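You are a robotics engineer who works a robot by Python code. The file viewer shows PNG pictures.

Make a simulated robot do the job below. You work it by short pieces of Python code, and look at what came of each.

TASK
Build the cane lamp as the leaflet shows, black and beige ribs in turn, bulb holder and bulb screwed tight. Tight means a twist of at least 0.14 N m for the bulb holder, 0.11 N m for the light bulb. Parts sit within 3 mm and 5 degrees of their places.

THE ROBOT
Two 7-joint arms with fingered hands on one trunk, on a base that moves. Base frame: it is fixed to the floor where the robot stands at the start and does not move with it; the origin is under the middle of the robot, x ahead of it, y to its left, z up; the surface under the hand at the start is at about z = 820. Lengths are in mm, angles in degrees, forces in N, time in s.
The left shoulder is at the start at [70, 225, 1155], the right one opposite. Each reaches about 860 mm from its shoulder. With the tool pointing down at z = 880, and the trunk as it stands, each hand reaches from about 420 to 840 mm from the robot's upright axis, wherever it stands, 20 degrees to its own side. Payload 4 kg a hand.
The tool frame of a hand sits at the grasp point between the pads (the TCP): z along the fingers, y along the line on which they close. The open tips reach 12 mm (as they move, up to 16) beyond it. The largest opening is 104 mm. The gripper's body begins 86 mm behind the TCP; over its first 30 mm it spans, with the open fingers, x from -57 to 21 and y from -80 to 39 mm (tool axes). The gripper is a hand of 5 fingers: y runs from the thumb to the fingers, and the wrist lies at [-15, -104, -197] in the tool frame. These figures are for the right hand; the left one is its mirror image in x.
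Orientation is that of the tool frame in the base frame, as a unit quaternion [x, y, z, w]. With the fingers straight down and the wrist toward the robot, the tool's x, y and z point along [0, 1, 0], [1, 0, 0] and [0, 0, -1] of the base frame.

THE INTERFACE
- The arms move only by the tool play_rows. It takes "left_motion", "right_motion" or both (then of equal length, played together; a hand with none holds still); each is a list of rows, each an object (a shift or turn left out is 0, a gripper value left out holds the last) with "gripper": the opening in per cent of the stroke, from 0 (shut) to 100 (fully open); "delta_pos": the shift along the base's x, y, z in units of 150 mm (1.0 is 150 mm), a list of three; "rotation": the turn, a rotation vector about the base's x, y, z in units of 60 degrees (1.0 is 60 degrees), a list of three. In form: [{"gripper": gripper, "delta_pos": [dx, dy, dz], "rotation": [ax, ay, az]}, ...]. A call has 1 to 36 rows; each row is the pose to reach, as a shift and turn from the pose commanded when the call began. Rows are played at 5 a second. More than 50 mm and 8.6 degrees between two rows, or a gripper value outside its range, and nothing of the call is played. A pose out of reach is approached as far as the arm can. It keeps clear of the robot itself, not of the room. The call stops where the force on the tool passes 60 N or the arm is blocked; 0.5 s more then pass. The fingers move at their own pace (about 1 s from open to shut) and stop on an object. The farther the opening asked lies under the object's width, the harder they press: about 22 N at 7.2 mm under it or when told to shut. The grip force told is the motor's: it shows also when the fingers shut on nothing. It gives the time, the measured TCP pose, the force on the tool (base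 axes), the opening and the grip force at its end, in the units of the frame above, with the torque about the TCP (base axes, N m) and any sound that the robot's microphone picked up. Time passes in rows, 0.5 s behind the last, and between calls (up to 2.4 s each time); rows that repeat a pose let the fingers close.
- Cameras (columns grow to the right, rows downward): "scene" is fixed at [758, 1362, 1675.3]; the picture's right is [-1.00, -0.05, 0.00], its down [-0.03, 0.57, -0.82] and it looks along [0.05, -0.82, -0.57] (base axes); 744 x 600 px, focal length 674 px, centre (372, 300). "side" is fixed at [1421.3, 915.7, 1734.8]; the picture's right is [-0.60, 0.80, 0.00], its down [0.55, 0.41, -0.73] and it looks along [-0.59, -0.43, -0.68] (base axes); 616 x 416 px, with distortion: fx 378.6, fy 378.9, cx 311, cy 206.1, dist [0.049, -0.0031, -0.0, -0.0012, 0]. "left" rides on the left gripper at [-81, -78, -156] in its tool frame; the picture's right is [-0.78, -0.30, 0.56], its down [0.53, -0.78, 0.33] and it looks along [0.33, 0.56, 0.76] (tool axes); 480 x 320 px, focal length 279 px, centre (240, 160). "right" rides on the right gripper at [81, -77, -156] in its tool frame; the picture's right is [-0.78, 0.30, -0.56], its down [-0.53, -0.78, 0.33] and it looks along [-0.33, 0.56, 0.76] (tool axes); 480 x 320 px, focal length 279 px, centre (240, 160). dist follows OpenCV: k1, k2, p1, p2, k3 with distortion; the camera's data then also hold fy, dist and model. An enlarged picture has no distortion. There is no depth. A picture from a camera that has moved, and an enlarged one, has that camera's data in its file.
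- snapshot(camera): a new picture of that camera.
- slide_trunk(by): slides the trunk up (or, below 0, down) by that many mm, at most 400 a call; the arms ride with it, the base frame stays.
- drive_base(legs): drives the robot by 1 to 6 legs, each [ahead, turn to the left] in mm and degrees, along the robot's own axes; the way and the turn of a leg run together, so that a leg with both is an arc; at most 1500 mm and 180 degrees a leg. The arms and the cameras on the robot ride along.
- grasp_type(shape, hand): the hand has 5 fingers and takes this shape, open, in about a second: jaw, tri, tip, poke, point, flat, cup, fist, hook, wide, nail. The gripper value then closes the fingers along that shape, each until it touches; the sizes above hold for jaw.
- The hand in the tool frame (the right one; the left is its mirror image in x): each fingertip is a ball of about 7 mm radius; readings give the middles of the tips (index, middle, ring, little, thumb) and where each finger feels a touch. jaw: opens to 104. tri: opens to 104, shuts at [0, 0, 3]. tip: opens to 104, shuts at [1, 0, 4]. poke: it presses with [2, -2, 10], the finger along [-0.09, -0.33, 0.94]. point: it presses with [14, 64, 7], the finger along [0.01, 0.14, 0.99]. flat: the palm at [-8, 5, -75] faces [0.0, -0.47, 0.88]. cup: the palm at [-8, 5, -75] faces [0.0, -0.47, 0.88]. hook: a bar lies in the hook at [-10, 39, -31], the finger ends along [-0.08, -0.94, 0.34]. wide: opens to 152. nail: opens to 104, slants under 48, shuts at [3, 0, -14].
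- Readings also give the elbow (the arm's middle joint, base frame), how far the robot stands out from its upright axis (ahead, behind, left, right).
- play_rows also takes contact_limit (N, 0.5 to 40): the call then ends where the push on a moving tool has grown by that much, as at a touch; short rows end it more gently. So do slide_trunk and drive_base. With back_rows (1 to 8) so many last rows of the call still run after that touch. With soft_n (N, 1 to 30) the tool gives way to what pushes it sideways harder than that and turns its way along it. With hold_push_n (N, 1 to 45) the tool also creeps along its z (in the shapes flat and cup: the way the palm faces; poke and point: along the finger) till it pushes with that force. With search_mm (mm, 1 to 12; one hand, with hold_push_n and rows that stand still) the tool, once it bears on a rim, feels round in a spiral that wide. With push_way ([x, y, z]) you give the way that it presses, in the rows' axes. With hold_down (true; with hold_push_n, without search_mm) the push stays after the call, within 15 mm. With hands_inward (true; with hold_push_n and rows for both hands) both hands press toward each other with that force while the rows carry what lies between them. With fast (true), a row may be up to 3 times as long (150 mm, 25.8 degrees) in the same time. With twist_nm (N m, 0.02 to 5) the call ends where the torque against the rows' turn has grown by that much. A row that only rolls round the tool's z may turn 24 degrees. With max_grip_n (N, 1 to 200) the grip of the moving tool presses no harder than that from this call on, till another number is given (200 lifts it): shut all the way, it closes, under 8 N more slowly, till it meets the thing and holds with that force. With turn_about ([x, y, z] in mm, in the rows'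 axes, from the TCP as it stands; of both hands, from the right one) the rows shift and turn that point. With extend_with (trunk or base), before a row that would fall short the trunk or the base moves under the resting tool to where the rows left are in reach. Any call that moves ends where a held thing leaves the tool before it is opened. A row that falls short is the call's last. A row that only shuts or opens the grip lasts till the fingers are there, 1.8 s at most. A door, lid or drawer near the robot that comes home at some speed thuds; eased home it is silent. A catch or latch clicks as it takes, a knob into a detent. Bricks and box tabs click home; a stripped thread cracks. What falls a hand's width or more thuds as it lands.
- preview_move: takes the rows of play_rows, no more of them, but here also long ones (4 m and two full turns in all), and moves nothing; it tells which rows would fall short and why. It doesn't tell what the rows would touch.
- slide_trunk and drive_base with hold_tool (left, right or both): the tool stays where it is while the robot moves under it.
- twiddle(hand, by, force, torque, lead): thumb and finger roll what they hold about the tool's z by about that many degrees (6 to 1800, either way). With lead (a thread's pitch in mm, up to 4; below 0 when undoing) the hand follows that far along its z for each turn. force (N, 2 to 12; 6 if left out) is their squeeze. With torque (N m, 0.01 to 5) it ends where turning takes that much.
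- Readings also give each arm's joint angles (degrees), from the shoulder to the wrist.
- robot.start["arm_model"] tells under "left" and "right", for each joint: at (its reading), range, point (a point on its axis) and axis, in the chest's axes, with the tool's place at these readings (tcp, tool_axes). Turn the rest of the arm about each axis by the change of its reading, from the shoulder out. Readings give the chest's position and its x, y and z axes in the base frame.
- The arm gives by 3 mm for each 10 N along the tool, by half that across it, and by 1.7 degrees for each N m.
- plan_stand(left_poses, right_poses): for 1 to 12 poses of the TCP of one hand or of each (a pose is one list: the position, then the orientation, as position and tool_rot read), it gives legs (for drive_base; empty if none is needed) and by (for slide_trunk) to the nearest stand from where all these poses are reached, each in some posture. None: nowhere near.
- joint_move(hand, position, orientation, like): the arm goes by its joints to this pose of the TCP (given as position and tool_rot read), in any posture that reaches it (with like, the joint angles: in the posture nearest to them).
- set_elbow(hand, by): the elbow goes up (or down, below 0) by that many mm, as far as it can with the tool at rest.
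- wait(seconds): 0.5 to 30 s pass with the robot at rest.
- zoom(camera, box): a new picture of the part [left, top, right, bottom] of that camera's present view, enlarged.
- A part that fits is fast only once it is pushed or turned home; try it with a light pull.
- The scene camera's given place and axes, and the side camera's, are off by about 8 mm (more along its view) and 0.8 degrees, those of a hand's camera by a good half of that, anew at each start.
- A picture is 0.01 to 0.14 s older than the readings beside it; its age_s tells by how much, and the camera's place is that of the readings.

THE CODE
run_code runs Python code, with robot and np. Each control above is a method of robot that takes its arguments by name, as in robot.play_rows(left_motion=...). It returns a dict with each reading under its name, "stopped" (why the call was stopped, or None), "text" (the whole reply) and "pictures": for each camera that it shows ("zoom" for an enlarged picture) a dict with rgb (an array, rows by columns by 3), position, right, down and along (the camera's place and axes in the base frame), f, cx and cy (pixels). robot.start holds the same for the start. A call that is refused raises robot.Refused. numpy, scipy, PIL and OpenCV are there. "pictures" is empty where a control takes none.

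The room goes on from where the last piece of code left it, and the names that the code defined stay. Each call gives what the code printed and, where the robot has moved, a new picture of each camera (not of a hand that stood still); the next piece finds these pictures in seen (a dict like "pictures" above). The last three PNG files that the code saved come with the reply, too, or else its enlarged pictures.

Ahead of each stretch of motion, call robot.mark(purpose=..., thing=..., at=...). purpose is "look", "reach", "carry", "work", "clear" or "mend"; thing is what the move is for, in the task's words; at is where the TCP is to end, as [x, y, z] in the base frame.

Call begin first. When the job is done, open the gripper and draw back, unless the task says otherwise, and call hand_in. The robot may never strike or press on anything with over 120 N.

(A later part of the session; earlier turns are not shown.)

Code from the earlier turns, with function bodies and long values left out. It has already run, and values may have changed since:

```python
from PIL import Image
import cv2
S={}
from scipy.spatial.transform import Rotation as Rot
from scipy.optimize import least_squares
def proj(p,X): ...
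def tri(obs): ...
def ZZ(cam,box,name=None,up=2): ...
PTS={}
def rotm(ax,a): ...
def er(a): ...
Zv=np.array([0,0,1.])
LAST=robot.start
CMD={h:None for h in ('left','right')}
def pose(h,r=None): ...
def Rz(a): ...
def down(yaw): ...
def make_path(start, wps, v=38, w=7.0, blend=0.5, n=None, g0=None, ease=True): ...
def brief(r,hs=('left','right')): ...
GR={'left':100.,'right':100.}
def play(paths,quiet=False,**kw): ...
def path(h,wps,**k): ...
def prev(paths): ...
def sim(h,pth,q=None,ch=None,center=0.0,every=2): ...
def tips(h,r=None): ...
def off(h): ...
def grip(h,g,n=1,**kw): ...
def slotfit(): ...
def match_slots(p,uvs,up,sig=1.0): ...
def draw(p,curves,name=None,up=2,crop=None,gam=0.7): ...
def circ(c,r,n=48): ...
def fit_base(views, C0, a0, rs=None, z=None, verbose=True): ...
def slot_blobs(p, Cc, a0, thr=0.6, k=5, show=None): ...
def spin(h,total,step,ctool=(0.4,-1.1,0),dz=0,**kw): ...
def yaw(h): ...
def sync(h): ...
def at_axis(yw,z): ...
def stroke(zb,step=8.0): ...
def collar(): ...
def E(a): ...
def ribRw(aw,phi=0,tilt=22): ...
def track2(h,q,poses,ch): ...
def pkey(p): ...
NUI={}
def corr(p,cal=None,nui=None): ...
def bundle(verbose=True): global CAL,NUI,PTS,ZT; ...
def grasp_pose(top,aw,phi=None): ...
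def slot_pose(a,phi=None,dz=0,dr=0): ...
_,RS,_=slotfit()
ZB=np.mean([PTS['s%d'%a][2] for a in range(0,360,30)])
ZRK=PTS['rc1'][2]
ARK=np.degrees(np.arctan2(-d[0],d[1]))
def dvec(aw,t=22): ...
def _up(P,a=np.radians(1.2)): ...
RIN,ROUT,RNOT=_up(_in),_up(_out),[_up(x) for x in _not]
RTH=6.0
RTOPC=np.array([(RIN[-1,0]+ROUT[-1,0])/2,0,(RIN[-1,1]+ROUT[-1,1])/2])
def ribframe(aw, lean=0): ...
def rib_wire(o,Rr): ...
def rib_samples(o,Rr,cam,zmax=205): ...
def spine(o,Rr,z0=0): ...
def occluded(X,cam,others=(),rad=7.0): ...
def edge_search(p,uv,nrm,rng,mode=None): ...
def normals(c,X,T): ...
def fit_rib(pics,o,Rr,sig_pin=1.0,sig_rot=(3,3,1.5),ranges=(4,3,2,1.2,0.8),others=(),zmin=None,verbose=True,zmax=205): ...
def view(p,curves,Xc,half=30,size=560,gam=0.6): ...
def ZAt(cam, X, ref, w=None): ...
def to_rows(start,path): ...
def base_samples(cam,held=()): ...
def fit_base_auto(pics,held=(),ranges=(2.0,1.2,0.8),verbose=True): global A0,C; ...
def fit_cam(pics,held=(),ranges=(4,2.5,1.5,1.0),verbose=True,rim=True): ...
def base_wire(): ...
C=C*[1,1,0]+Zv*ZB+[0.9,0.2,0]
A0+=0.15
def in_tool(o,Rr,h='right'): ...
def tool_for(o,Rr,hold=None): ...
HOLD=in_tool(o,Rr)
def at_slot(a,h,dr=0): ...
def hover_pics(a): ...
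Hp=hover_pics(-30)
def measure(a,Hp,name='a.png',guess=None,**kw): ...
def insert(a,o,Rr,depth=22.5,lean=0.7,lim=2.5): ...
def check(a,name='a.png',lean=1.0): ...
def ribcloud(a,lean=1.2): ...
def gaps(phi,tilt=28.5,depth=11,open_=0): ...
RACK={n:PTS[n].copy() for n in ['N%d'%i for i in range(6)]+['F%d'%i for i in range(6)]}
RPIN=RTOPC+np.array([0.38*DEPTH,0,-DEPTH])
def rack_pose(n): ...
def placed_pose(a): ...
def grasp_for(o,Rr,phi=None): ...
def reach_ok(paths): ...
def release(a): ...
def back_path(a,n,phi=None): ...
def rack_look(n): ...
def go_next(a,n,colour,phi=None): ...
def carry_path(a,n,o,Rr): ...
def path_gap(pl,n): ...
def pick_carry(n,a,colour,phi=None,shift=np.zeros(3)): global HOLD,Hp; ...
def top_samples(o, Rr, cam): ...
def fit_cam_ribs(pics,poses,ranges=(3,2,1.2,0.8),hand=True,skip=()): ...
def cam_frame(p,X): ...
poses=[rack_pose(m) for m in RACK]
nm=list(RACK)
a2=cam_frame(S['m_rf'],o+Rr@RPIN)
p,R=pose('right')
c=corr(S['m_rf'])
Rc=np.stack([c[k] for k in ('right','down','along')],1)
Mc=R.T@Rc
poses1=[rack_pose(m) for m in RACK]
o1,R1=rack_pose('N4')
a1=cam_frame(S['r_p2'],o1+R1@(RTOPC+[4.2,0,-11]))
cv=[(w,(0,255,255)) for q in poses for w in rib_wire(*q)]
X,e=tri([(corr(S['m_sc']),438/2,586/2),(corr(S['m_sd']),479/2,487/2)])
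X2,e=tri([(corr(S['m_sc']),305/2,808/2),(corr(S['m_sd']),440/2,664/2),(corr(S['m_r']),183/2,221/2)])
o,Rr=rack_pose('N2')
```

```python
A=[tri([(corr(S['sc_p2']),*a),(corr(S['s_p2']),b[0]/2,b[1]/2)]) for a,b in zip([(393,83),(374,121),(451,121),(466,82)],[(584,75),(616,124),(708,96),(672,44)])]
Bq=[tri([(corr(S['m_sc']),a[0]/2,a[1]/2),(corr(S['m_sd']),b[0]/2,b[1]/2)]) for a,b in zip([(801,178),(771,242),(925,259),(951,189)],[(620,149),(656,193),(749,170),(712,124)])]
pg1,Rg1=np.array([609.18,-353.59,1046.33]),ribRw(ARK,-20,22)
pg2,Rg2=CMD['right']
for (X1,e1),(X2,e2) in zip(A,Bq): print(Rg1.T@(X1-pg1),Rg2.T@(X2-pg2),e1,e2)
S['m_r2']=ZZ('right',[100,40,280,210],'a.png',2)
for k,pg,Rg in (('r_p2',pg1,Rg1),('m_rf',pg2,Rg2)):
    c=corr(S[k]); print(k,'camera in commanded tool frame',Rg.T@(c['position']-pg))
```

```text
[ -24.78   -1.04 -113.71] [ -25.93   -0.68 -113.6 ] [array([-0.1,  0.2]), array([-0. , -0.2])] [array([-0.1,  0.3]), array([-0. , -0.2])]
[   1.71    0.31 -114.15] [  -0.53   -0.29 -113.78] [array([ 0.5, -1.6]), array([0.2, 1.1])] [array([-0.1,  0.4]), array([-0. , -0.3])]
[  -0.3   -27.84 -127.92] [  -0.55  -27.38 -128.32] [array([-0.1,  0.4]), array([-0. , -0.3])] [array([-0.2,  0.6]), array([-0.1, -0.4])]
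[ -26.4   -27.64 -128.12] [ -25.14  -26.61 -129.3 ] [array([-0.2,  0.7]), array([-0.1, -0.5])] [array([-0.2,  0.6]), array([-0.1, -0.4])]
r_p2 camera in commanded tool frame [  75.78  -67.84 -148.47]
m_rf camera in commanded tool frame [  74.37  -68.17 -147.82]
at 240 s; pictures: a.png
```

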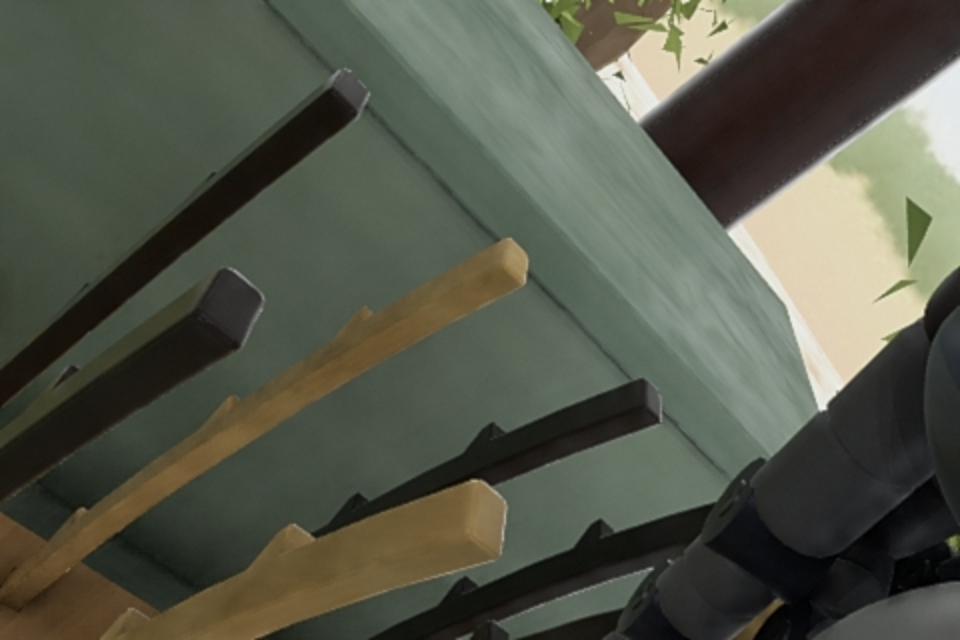

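```python
robot.mark(purpose='mend',thing='black rib',at=[float(x) for x in pg2])
p0,Rg=CMD['right']; GR['right']=0.
pl=path('right',[(p0-E(ARK)*10+Zv*6+E(ARK+90)*2,Rg),(p0-dvec(ARK)*38,Rg)],v=8)
pl=[(a,b,0. if i<len(pl)-1 else 30.) for i,(a,b,_) in enumerate(pl)]+[(pl[-1][0],Rg,30.)]
r=play({'right':pl}); print(r['right_fingertips'])
d,im=rack_look('N2'); Image.fromarray(im).save('b.png')
```

```text
STOPPED: stopped in row 1 (right hand): the held thing left the tool; the commanded pose is now the measured one
t240.5 right [ 625.8 -268.3 1046.2] err [0. 0. 0.] [0. 0. 0.] F [0.0, 0.4, -0.5] M [0.0, 0.0, 0.0] w 0.2 gf 12.5 q [ 15  20 -25  95 -28 -58  46] elb [ 172 -329 1132]
    right joints allow a turn about the tool's z of: [80.0, -240.0]
    stopped in row 1 (right hand): the held thing left the tool; the commanded pose is now the measured one
[[2.9, -2.0, 2.4], [-7.2, -3.9, -52.2], [-24.8, -7.2, -59.9], [-36.2, -8.4, -66.6], [-7.0, -3.5, 0.9]]
N2 pinch point off by (radial,tang,z) [-0.08  2.06  2.13]
at 241 s; pictures: scene, side, b.png
```

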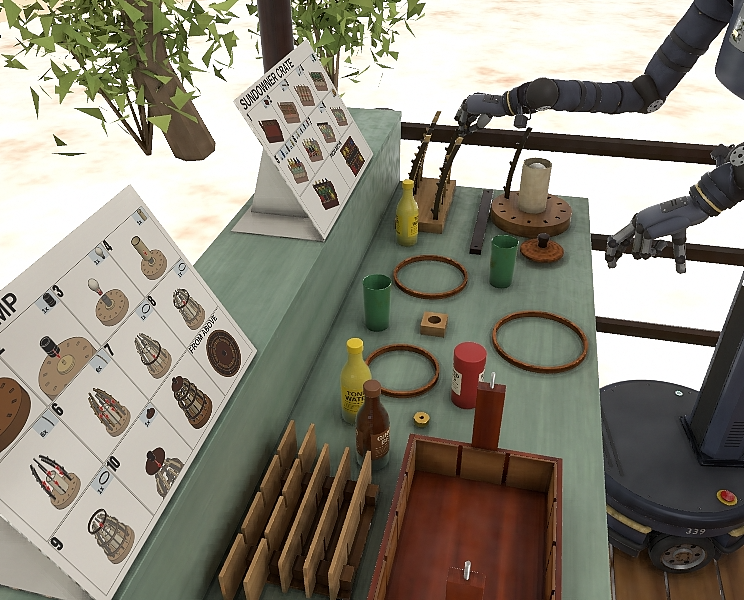

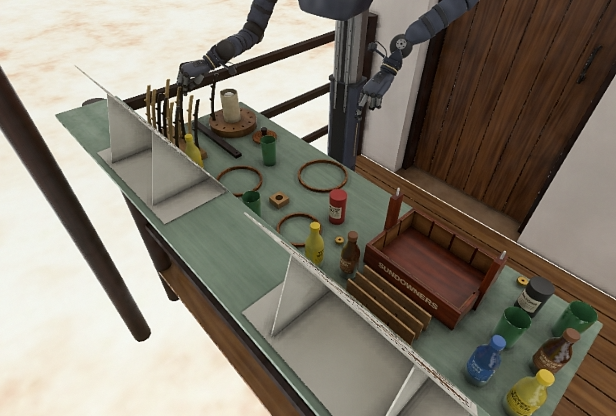

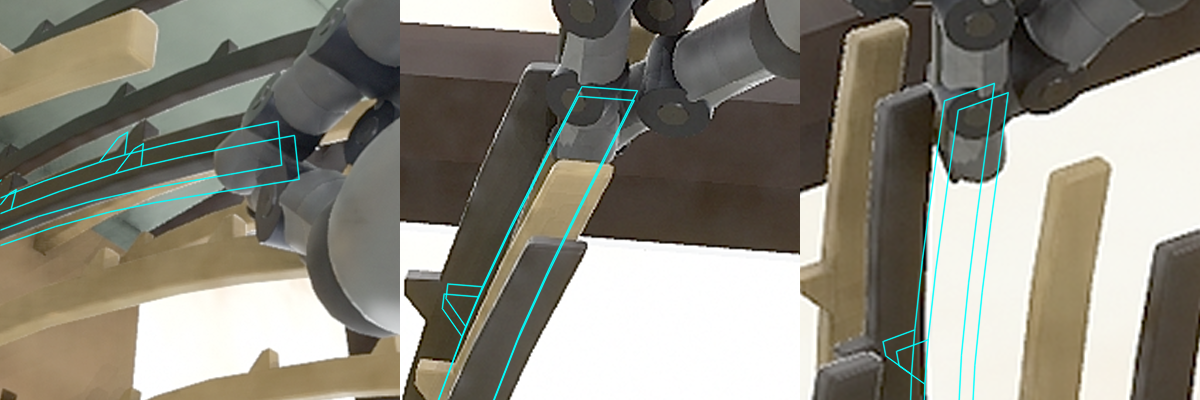

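```python
p0=CMD['right'][0]; CMD['right']=(p0,Rg2); Rg=Rg2
pl=path('right',[(p0-E(ARK)*10+Zv*6+E(ARK+90)*2,Rg),(p0-dvec(ARK)*38,Rg)],v=8)
pl=[(a,b,4. if i<len(pl)-1 else 30.) for i,(a,b,_) in enumerate(pl)]+[(pl[-1][0],Rg,30.)]
r=play({'right':pl},max_grip_n=5); print(r['right_fingertips'])
d,im=rack_look('N2'); Image.fromarray(im).save('b.png')
```

```text
t242.8 right [ 611.  -264.8 1081.9] err [-0.79  0.97  0.47] [-0.1   0.32  0.17] F [0.0, -0.6, 0.4] M [0.03, 0.0, 0.01] w 29.8 gf 0.1 q [ 15  21 -24 103 -26 -64  42] elb [ 165 -337 1132]
    right joints allow a turn about the tool's z of: [80.0, -250.0]
[[0.7, 23.5, 3.3], [-8.0, -4.1, -49.2], [-23.8, -7.5, -55.1], [-35.6, -8.3, -62.2], [0.1, -23.6, 3.5]]
N2 pinch point off by (radial,tang,z) [ 0.83 -4.28  0.12]
at 243 s; pictures: scene, right, side, b.png
```

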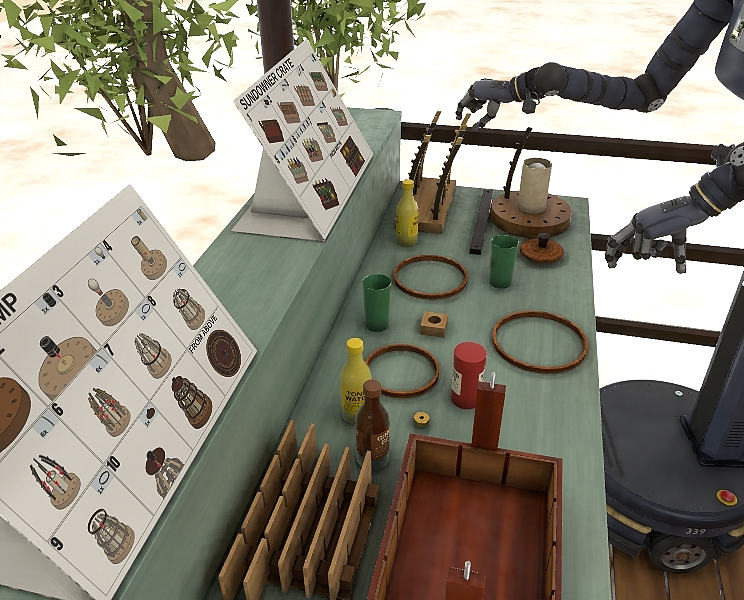

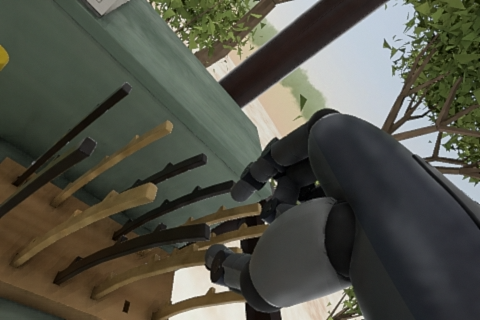

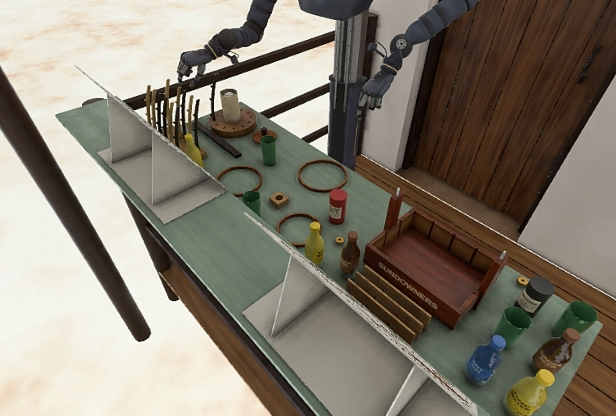

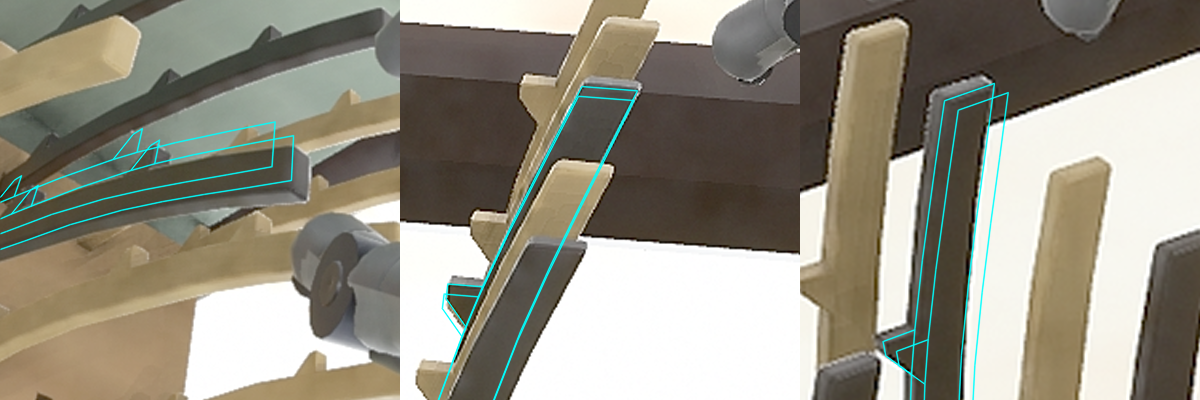

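```python
RPOSE={n:rack_pose(n) for n in RACK}
def rack_pose(n): return RPOSE[n]
def fit_standing(pics,o,Rr,others=(),zmin=0,ranges=(6,4,2,1.2,0.8),sig=(0.25,0.25,0.25,2,1,2)):
    piv=np.array([0,0,10.]); c0=o+Rr@piv; x=np.zeros(6); cs=[corr(p) for p in pics]
    def P_(x): R=Rr@Rot.from_rotvec(np.radians(x[3:])).as_matrix(); return c0+x[:3]-R@piv,R
    for rg in ranges:
        o1,R1=P_(x); data=[]
        for p,c in zip(pics,cs):
            P,T=rib_samples(o1,R1,c['position'],224); P2,T2=top_samples(o1,R1,c['position']); P=np.vstack([P,P2,P2]);T=np.vstack([T,T2,T2]); X=o1+P@R1.T
            k=~occluded(X,c['position'],others)&(X[:,2]>zmin); P,T,X=P[k],T[k],X[k]
            if len(P)==0: continue
            uv,n=normals(c,X,T@R1.T); dep=(X-c['position'])@c['along']
            s,w=edge_search(p,uv,n,max(2,rg*c['f']/dep.mean())); data.append((c,P,uv+n*s[:,None],n,w,c['f']/dep))
        def f(x):
            o1,R1=P_(x); return np.concatenate([((proj(c,o1+P@R1.T)-tg)*n).sum(1)/sc*w/0.35 for c,P,tg,n,w,sc in data]+[2*x/np.array(sig)])
        s=least_squares(f,x,loss='cauchy'); x=s.x
    return P_(x)+(x,)
def rack_look(n,update=True):
    o,Rr=rack_pose(n); wide=ZZ('right',[0,50,330,320])
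    nm=list(RACK); x,e=fit_cam_ribs([wide],[rack_pose(m) for m in nm],skip=[nm.index(n)] if len(nm)>3 else [])
    pics=[ZAt('right',o+Rr@RTOPC-Zv*40,wide,170),ZZ('scene',[400,100,525,201]),ZZ('side',[130,72,234,142])]
    oth=[spine(*rack_pose(m),20) for m in RACK if m!=n]
    o2,R2,xx=fit_standing(pics,o,Rr,oth,ZRK+3)
    d=ribframe(ARK).T@(o2+R2@RPIN-o-Rr@RPIN); print(n,'cam',x,'| pinch point off by (radial,tang,z)',d,xx)
    if update: RPOSE[n]=(o2,R2)
    cv=[(w,(0,255,255)) for w in rib_wire(o2,R2)]
    return d,np.hstack([view(p,cv,o+Rr@RTOPC-Zv*20,35,400) for p in pics]),wide
Rr=ribframe(ARK,1.2)@rotm([1,0,0],np.radians(1.3)); RPOSE['N2']=(RPOSE['N2'][0],Rr)
d,im,wide=rack_look('N2'); Image.fromarray(im).save('b.png')
CAM_T=np.array([75.0,-68.2,-148.3])
def true_tool(pic):
    # tool pose from the located hand camera
    c=corr(pic); Rc=np.stack([c[k] for k in ('right','down','along')],1); R=Rc@Mc.T
    return c['position']-R@CAM_T,R
for k,pg,Rg in (('r_p2',pg1,Rg1),('m_rf',pg2,Rg2)):
    c=corr(S[k]); Rc=np.stack([c[kk] for kk in ('right','down','along')],1); print(np.degrees(Rot.from_matrix((Rg.T@Rc)@Mc.T).as_rotvec()))
    pt,Rt=true_tool(S[k]); print(k,Rg.T@(pt-pg))
pt,Rt=true_tool(S['r_p2']); print('first grip: rib pinch point in true tool frame',Rt.T@(o1+R1@(RTOPC+[4.2,0,-11])-pt))
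pt,Rt=true_tool(wide); print('now: true - commanded',ribframe(ARK).T@(pt-CMD['right'][0]),'reading - commanded',ribframe(ARK).T@off('right'))
```

```text
N2 cam [ 0.31 -1.17 -0.2   0.01  0.13  0.07] | pinch point off by (radial,tang,z) [-0.34 -1.66  0.04] [-0.06  0.9   0.14  0.63 -0.04  0.38]
[0.03 0.06 0.41]
r_p2 [ 0.45 -0.25 -0.06]
[ 0.3  -0.17 -0.24]
m_rf [-0.8  -0.43  0.6 ]
first grip: rib pinch point in true tool frame [ 0.22 -0.19  3.79]
now: true - commanded [-1.2   0.05  1.04] reading - commanded [-0.95  0.82  0.47]
at 243 s; pictures: b.png
```

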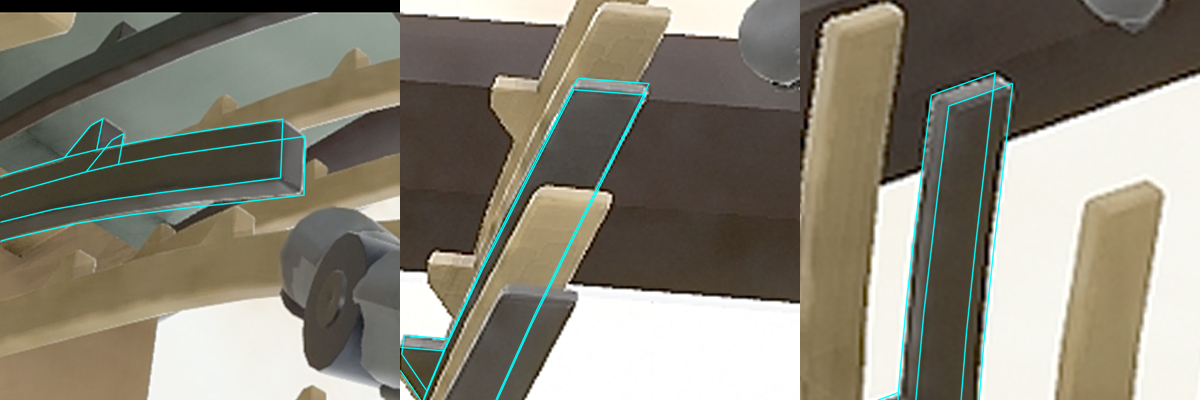

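```python
PINCH=np.array([0.5,-1.6,3.0])
pg,Rg=grasp_for(*rack_pose('N2')); corr_=pt-CMD['right'][0]
robot.mark(purpose='reach',thing='black rib',at=[float(x) for x in pg])
r=play({'right':path('right',[(pg-corr_-dvec(ARK)*18,Rg),(pg-corr_,Rg)],v=11)}); print(r['right_fingertips'])
def align_check(n,name='a.png'):
    o,Rr=rack_pose(n); wide=ZZ('right',[0,50,330,320]); nm=list(RACK)
    x,e=fit_cam_ribs([wide],[rack_pose(m) for m in nm]); pt,Rt=true_tool(wide)
    rel=Rt.T@(o+Rr@RPIN-pt); tg=Rt.T@E(ARK+90); print('rib pinch point in true tool',rel,'sideways error %.2f'%((rel-PINCH)@tg),'reading says %.2f'%((pose('right')[1].T@(o+Rr@RPIN-pose('right')[0])-PINCH)@tg))
    z=ZZ('right',[170,170,320,280]); cv=[(w,(0,255,255)) for w in rib_wire(o,Rr)]
    Image.fromarray(draw(z,cv,up=2)).save(name)
    return rel
rel=align_check('N2')
```

```text
t244.3 right [ 623.8 -273.6 1046.4] err [-0.94  0.52  0.36] [-0.1   0.32  0.17] F [0.4, -0.7, -0.3] M [0.01, 0.01, 0.01] w 30.0 gf 0.1 q [ 15  20 -24  96 -28 -58  45] elb [ 167 -328 1130]
    right joints allow a turn about the tool's z of: [90.0, -240.0]
[[0.7, 23.5, 3.3], [-8.0, -4.1, -49.2], [-23.8, -7.5, -55.1], [-35.6, -8.3, -62.2], [0.1, -23.6, 3.5]]
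rib pinch point in true tool [ 0.96 -0.95  3.02] sideways error 0.44 reading says -0.28
at 244 s; pictures: scene, right, side, a.png
```

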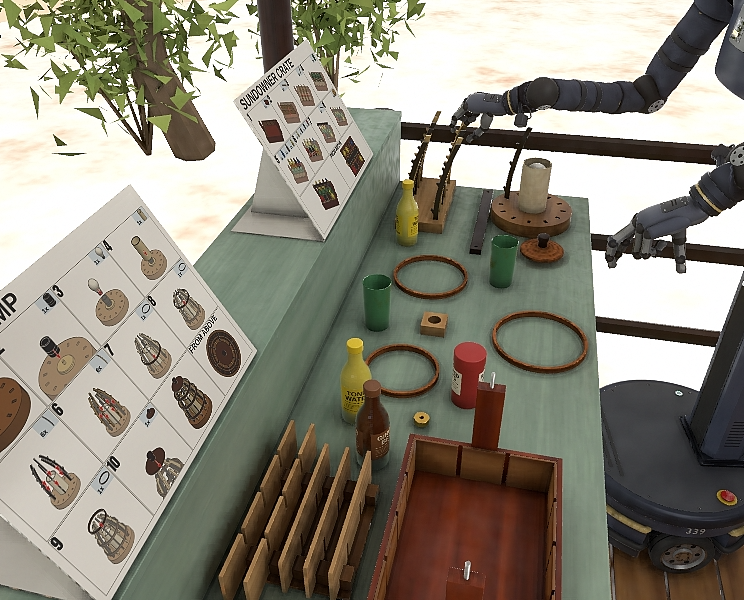

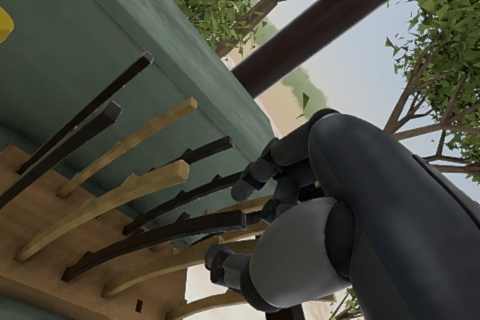

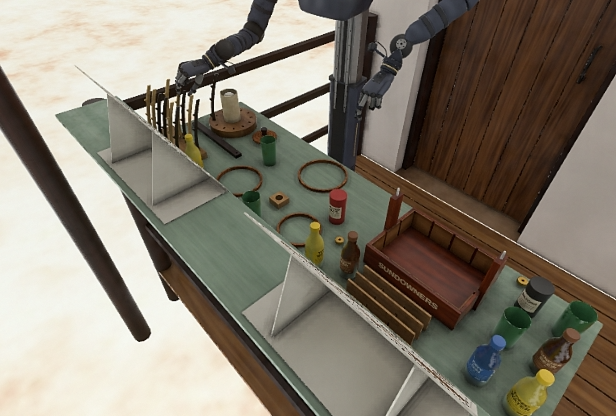

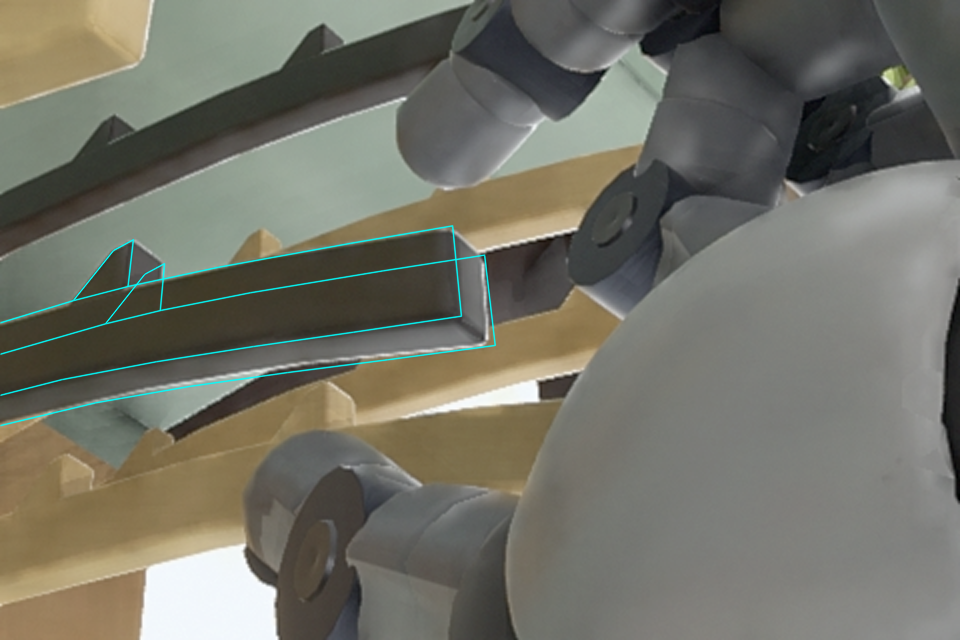

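```python
r=grip('right',0,1,max_grip_n=6); print(r['right_fingertips'])
z=ZZ('right',[170,170,320,280],'a.png',2)
```

```text
t246.0 right [ 623.9 -273.2 1045.9] err [-0.84  0.92 -0.14] [-0.1   0.32  0.17] F [-0.3, 0.2, 0.7] M [0.0, 0.0, -0.03] w 9.2 gf 5.7 q [ 15  20 -24  96 -28 -58  45] elb [ 167 -328 1130]
    left_mean force: [-0.1, -0.05, -0.12]
    right_mean force: [0.07, -0.05, 0.4]
    right_touch: [[1.1, 5.5, 3.6], -, -, -, [-0.8, -6.2, 2.8]]
    right joints allow a turn about the tool's z of: [90.0, -240.0]
[[0.5, 10.8, 4.7], [-7.7, -3.3, -52.8], [-23.6, -6.8, -60.9], [-35.7, -6.7, -65.2], [0.4, -11.5, 2.7]]
at 246 s; pictures: scene, right, side, a.png
```

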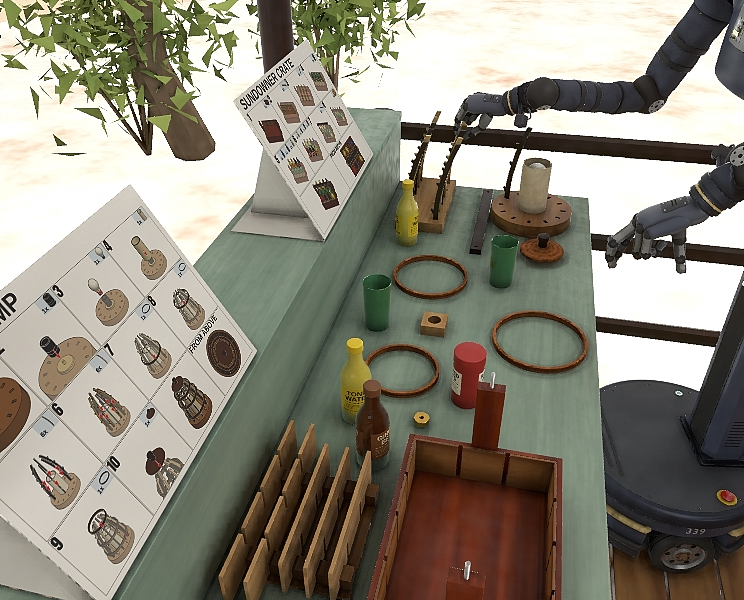

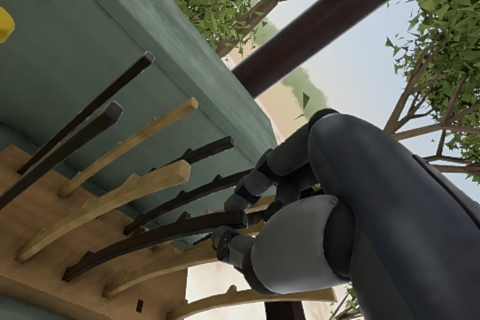

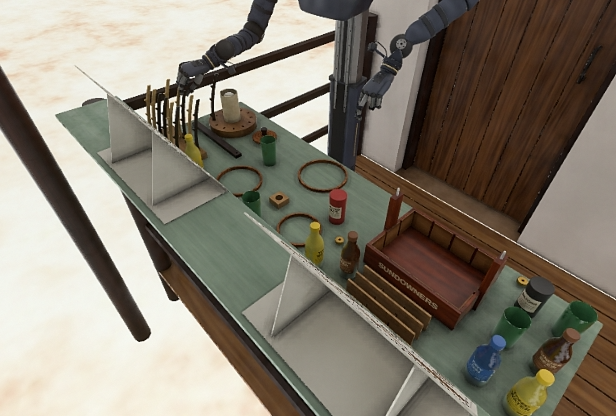

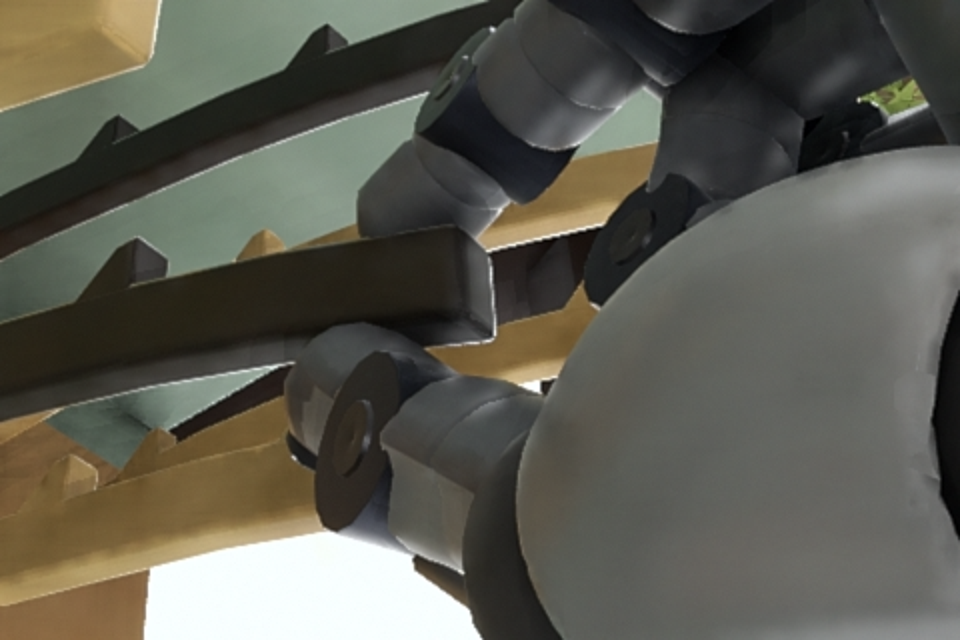

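```python
PINCH=np.array([0.4,-0.6,3.2])
def carry(n,a,colour):
    global HOLD,Hp
    o,Rr=rack_pose(n); pg,Rg=CMD['right']
    pin=pg+Rg@PINCH; o=pin-Rr@RPIN
    HOLD=(Rg.T@(o-pg),Rg.T@Rr)
    robot.mark(purpose='carry',thing=colour+' rib',at=[float(x) for x in at_slot(a,-19)[0]])
    pl=carry_path(a,n,o,Rr); g=path_gap(pl,n); print('rows',len(pl),'gaps',g)
    if g[0]<14 or g[1]<15 or not reach_ok({'right':pl}): return None
    del RACK[n]
    r=play({'right':pl})
    if r.get('stopped'): return None
    return look_hover(a)
def look_hover(a):
    global Hp
    Hp=hover_pics(a)
    p,R=pose('right'); o,Rr=fit_rib([Hp['rw']],p+R@HOLD[0],R@HOLD[1],sig_pin=0.7,ranges=(9,6,4,2,1),zmin=ZB+1)
    return measure(a,Hp,guess=(o,Rr))
res=carry('N2',30,'black')
```

```text
rows 15 gaps (np.float64(37.46979702472984), np.float64(34.64176943359627))
t249.4 right [ 465.6 -237.3 1082.9] err [-0.56  0.42 -0.91] [-0.06  0.25  0.06] F [0.6, -0.3, 0.0] M [0.0, -0.02, 0.0] w 7.5 gf 6.0 q [-12  44 -21 130 -13 -47  37] elb [  38 -447 1186]
    right_touch: [[1.6, 6.3, 4.6], -, -, -, [0.2, -5.6, 3.8]]
    right joints allow a turn about the tool's z of: [70.0, -280.0]
rib fit [-0.04 -0.11 -0.09  0.9   0.01 -0.55] med res 0.13 [112]
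base [ 428.66 -250.05  853.32] -12.489616140503955 moved [-0.    0.02 -0.  ] res 0.13 [164, 164]
cam [-0.22 -0.48 -0.33  0.21 -0.07  0.02] res 0.05 [35, 28]
rib fit [-1.47  1.18  0.8  -0.68 -1.09  1.08] med res 0.10 [104, 114, 113, 60, 62]
foot rel slot (radial,tang,h) [ 1.58  3.33 10.4 ] rot(roll,lean out,yaw) [ 0.24 -1.33  0.58]
at 249 s; pictures: scene, right, side, a.png
```

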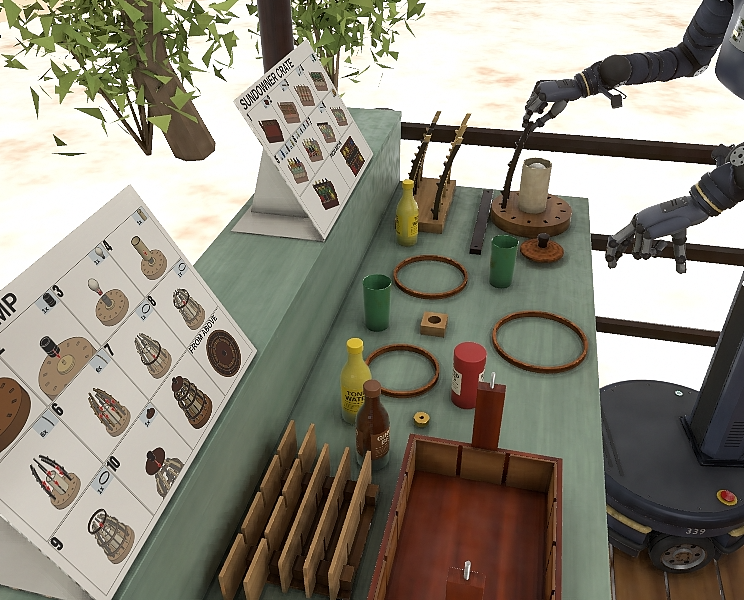

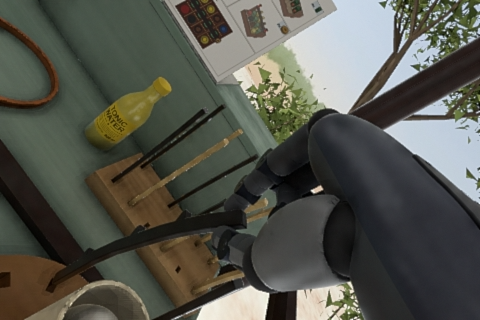

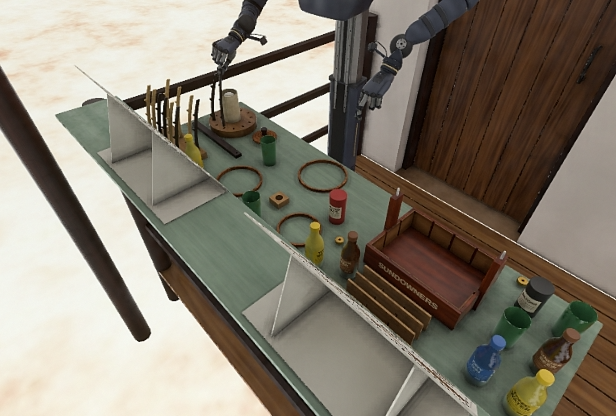

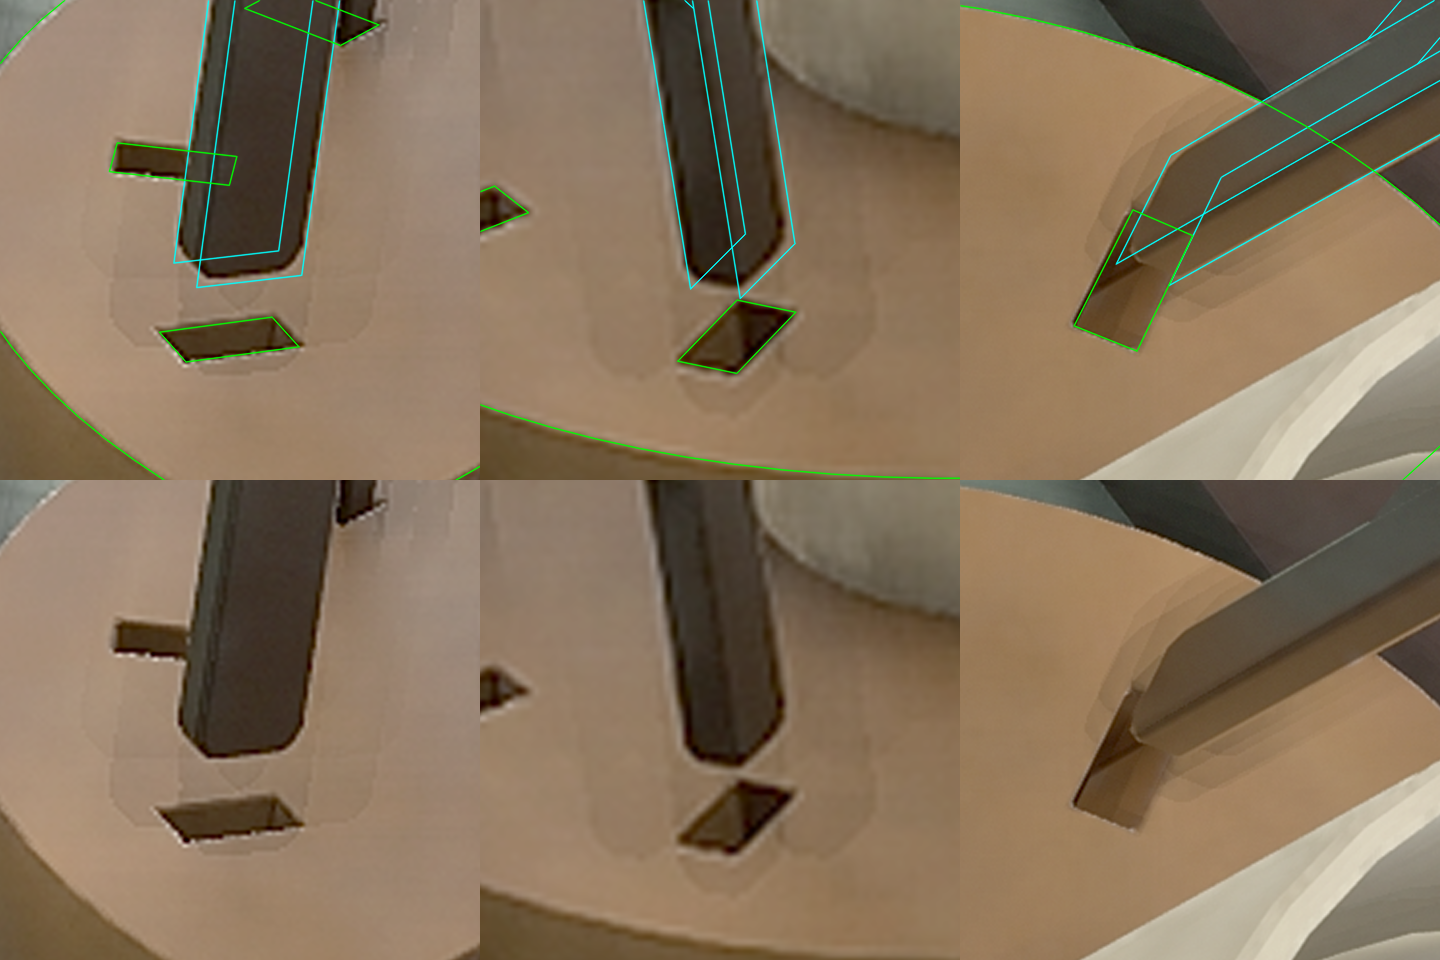

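```python
def check(a,name='a.png',lean=1.0,fit=True):
    Hq={'sc':ZZ('scene',[470,140,595,241]),'sd':ZZ('side',[182,76,286,146]),'sc2':ZZ('scene',[470,90,595,191]),'sd2':ZZ('side',[178,50,282,120])}
    o,Rr=placed_pose(a); Rr=ribframe(A0+a,lean); X=C+E(A0+a)*RS
    ref=ZZ('right',[0,0,480,320]); Hq['r']=ZAt('right',X+Zv*25,ref,130)
    cv=[(w,(0,255,255)) for w in rib_wire(o,Rr)]
    Image.fromarray(np.hstack([view(Hq['sc'],cv,X+Zv*22,35,380),view(Hq['sd'],cv,X+Zv*22,35,380),view(Hq['r'],cv,X+Zv*22,35,380),view(Hq['sc2'],cv,o+Rr@RTOPC-Zv*30,50,380),view(Hq['sd2'],cv,o+Rr@RTOPC-Zv*30,50,380)])).save(name)
    return Hq
def seat(a,res):
    z0=pose('right')[0][2]; h0=res[0][2]-ZB
    r=insert(a,*res); Hq=check(a)
    return (z0-pose('right')[0][2])>h0+16
ok=seat(30,res); print(ok)
```

```text
STOPPED: stopped in row 9 (right hand): the force on the tool changed by as much as was asked; the commanded pose now lies on the row's line, as far along as the tool got
t251.7 right [ 466.3 -238.  1072.9] err [0. 0. 0.] [0. 0. 0.] F [-1.1, 0.5, 1.3] M [0.0, 0.01, 0.03] w 7.5 gf 6.0 q [-12  43 -22 129 -14 -47  37] elb [  35 -446 1182]
    right_touch: [[1.7, 6.7, 3.1], -, -, -, [0.2, -6.2, 2.6]]
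    right joints allow a turn about the tool's z of: [70.0, -280.0]
    stopped in row 9 (right hand): the force on the tool changed by as much as was asked; the commanded pose now lies on the row's line, as far along as the tool got
went down 10.0 needed 30.402908506390418
False
at 252 s; pictures: scene, right, side, a.png
```

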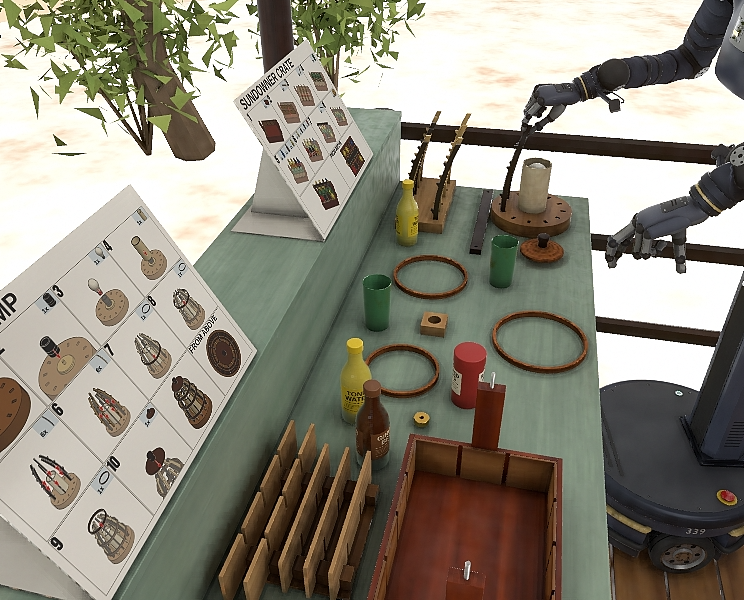

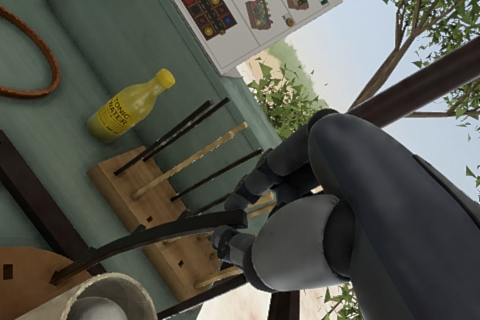

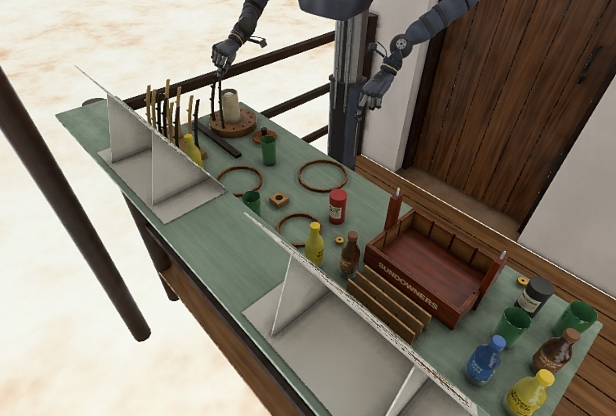

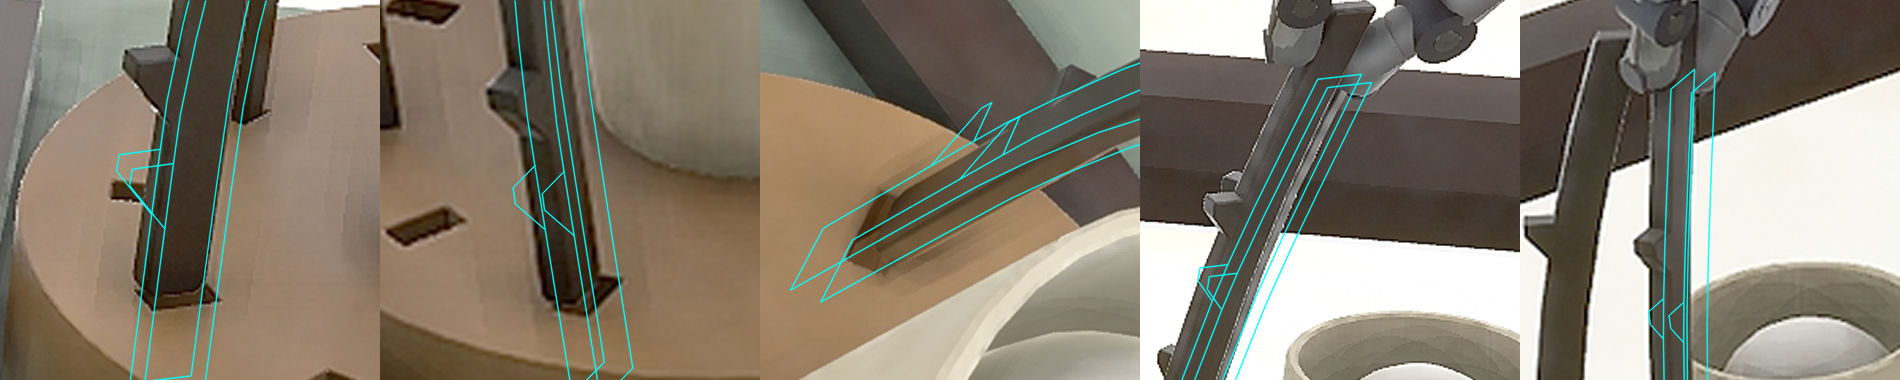

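```python
Hp_prev=Hp; res_prev=res
Hp=hover_pics(30)
Fq=ribframe(A0+30,0.7); og=C+E(A0+30)*RS+E(A0+120)*-2.0+Zv*0.2
res=measure(30,Hp,guess=(og,Fq))
```

```text
base [ 428.66 -250.03  853.32] -12.486094111349603 moved [-0.    0.02  0.  ] res 0.13 [156, 155]
cam [-0.11 -0.27 -0.3   0.05 -0.04 -0.  ] res 0.09 [39, 24]
rib fit [-0.33  1.69  0.08 -0.54 -0.29  0.46] med res 0.09 [99, 105, 105, 56, 59]
foot rel slot (radial,tang,h) [ 1.28 -2.04  0.5 ] rot(roll,lean out,yaw) [-0.54 -0.99  0.46]
at 252 s; pictures: a.png
```

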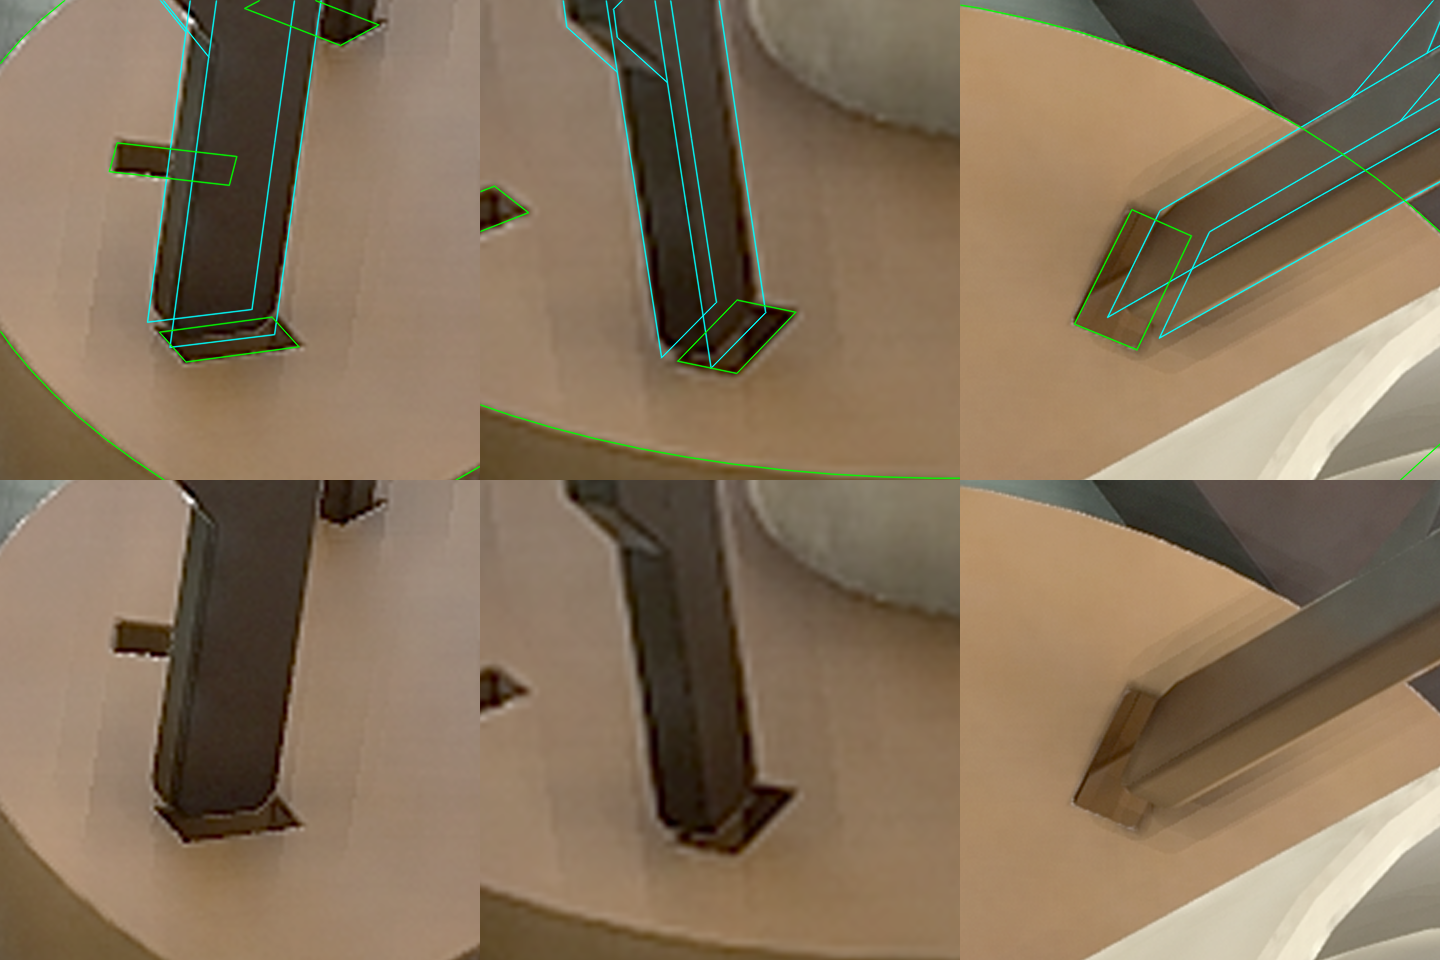

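```python
def in_cam(Hp,res):
    pt,Rt=true_tool(Hp['rw']); return Rt.T@(res[0]-pt),Rt.T@(res[0]+res[1]@RPIN-pt),pt,Rt
a=in_cam(Hp_prev,res_prev); b=in_cam(Hp,res); print(a[:2],b[:2]); F=ribframe(A0+30)
print('hand moved',F.T@(b[2]-a[2]),np.degrees(F.T@Rot.from_matrix(b[3]@a[3].T).as_rotvec()))
def tofull(p,box=(20,200,180,310),k=6):
    s=p['f']/278.9; M=np.array([[s/k,0,(box[0]-240)*s+p['cx']-0.5],[0,s/k,(box[1]-160)*s+p['cy']-0.5]])
    return cv2.warpAffine((255*(p['rgb']/255.)**0.5).astype(np.uint8),M,((box[2]-box[0])*k,(box[3]-box[1])*k),flags=cv2.WARP_INVERSE_MAP|cv2.INTER_CUBIC)
i1,i2=tofull(Hp_prev['rw']),tofull(Hp['rw'])
Image.fromarray(np.hstack([np.dstack([i1[...,1],i2[...,1],i2[...,1]]),i1])).save('a.png')
```

```text
(array([ 61.37, -60.84, 207.66]), array([ 1.24, -1.17,  3.48])) (array([ 60.35, -59.07, 207.54]), array([ 1.09, -0.83,  2.69]))
hand moved [  1.07  -2.36 -10.51] [-0.42  0.72 -0.58]
at 252 s; pictures: a.png
```

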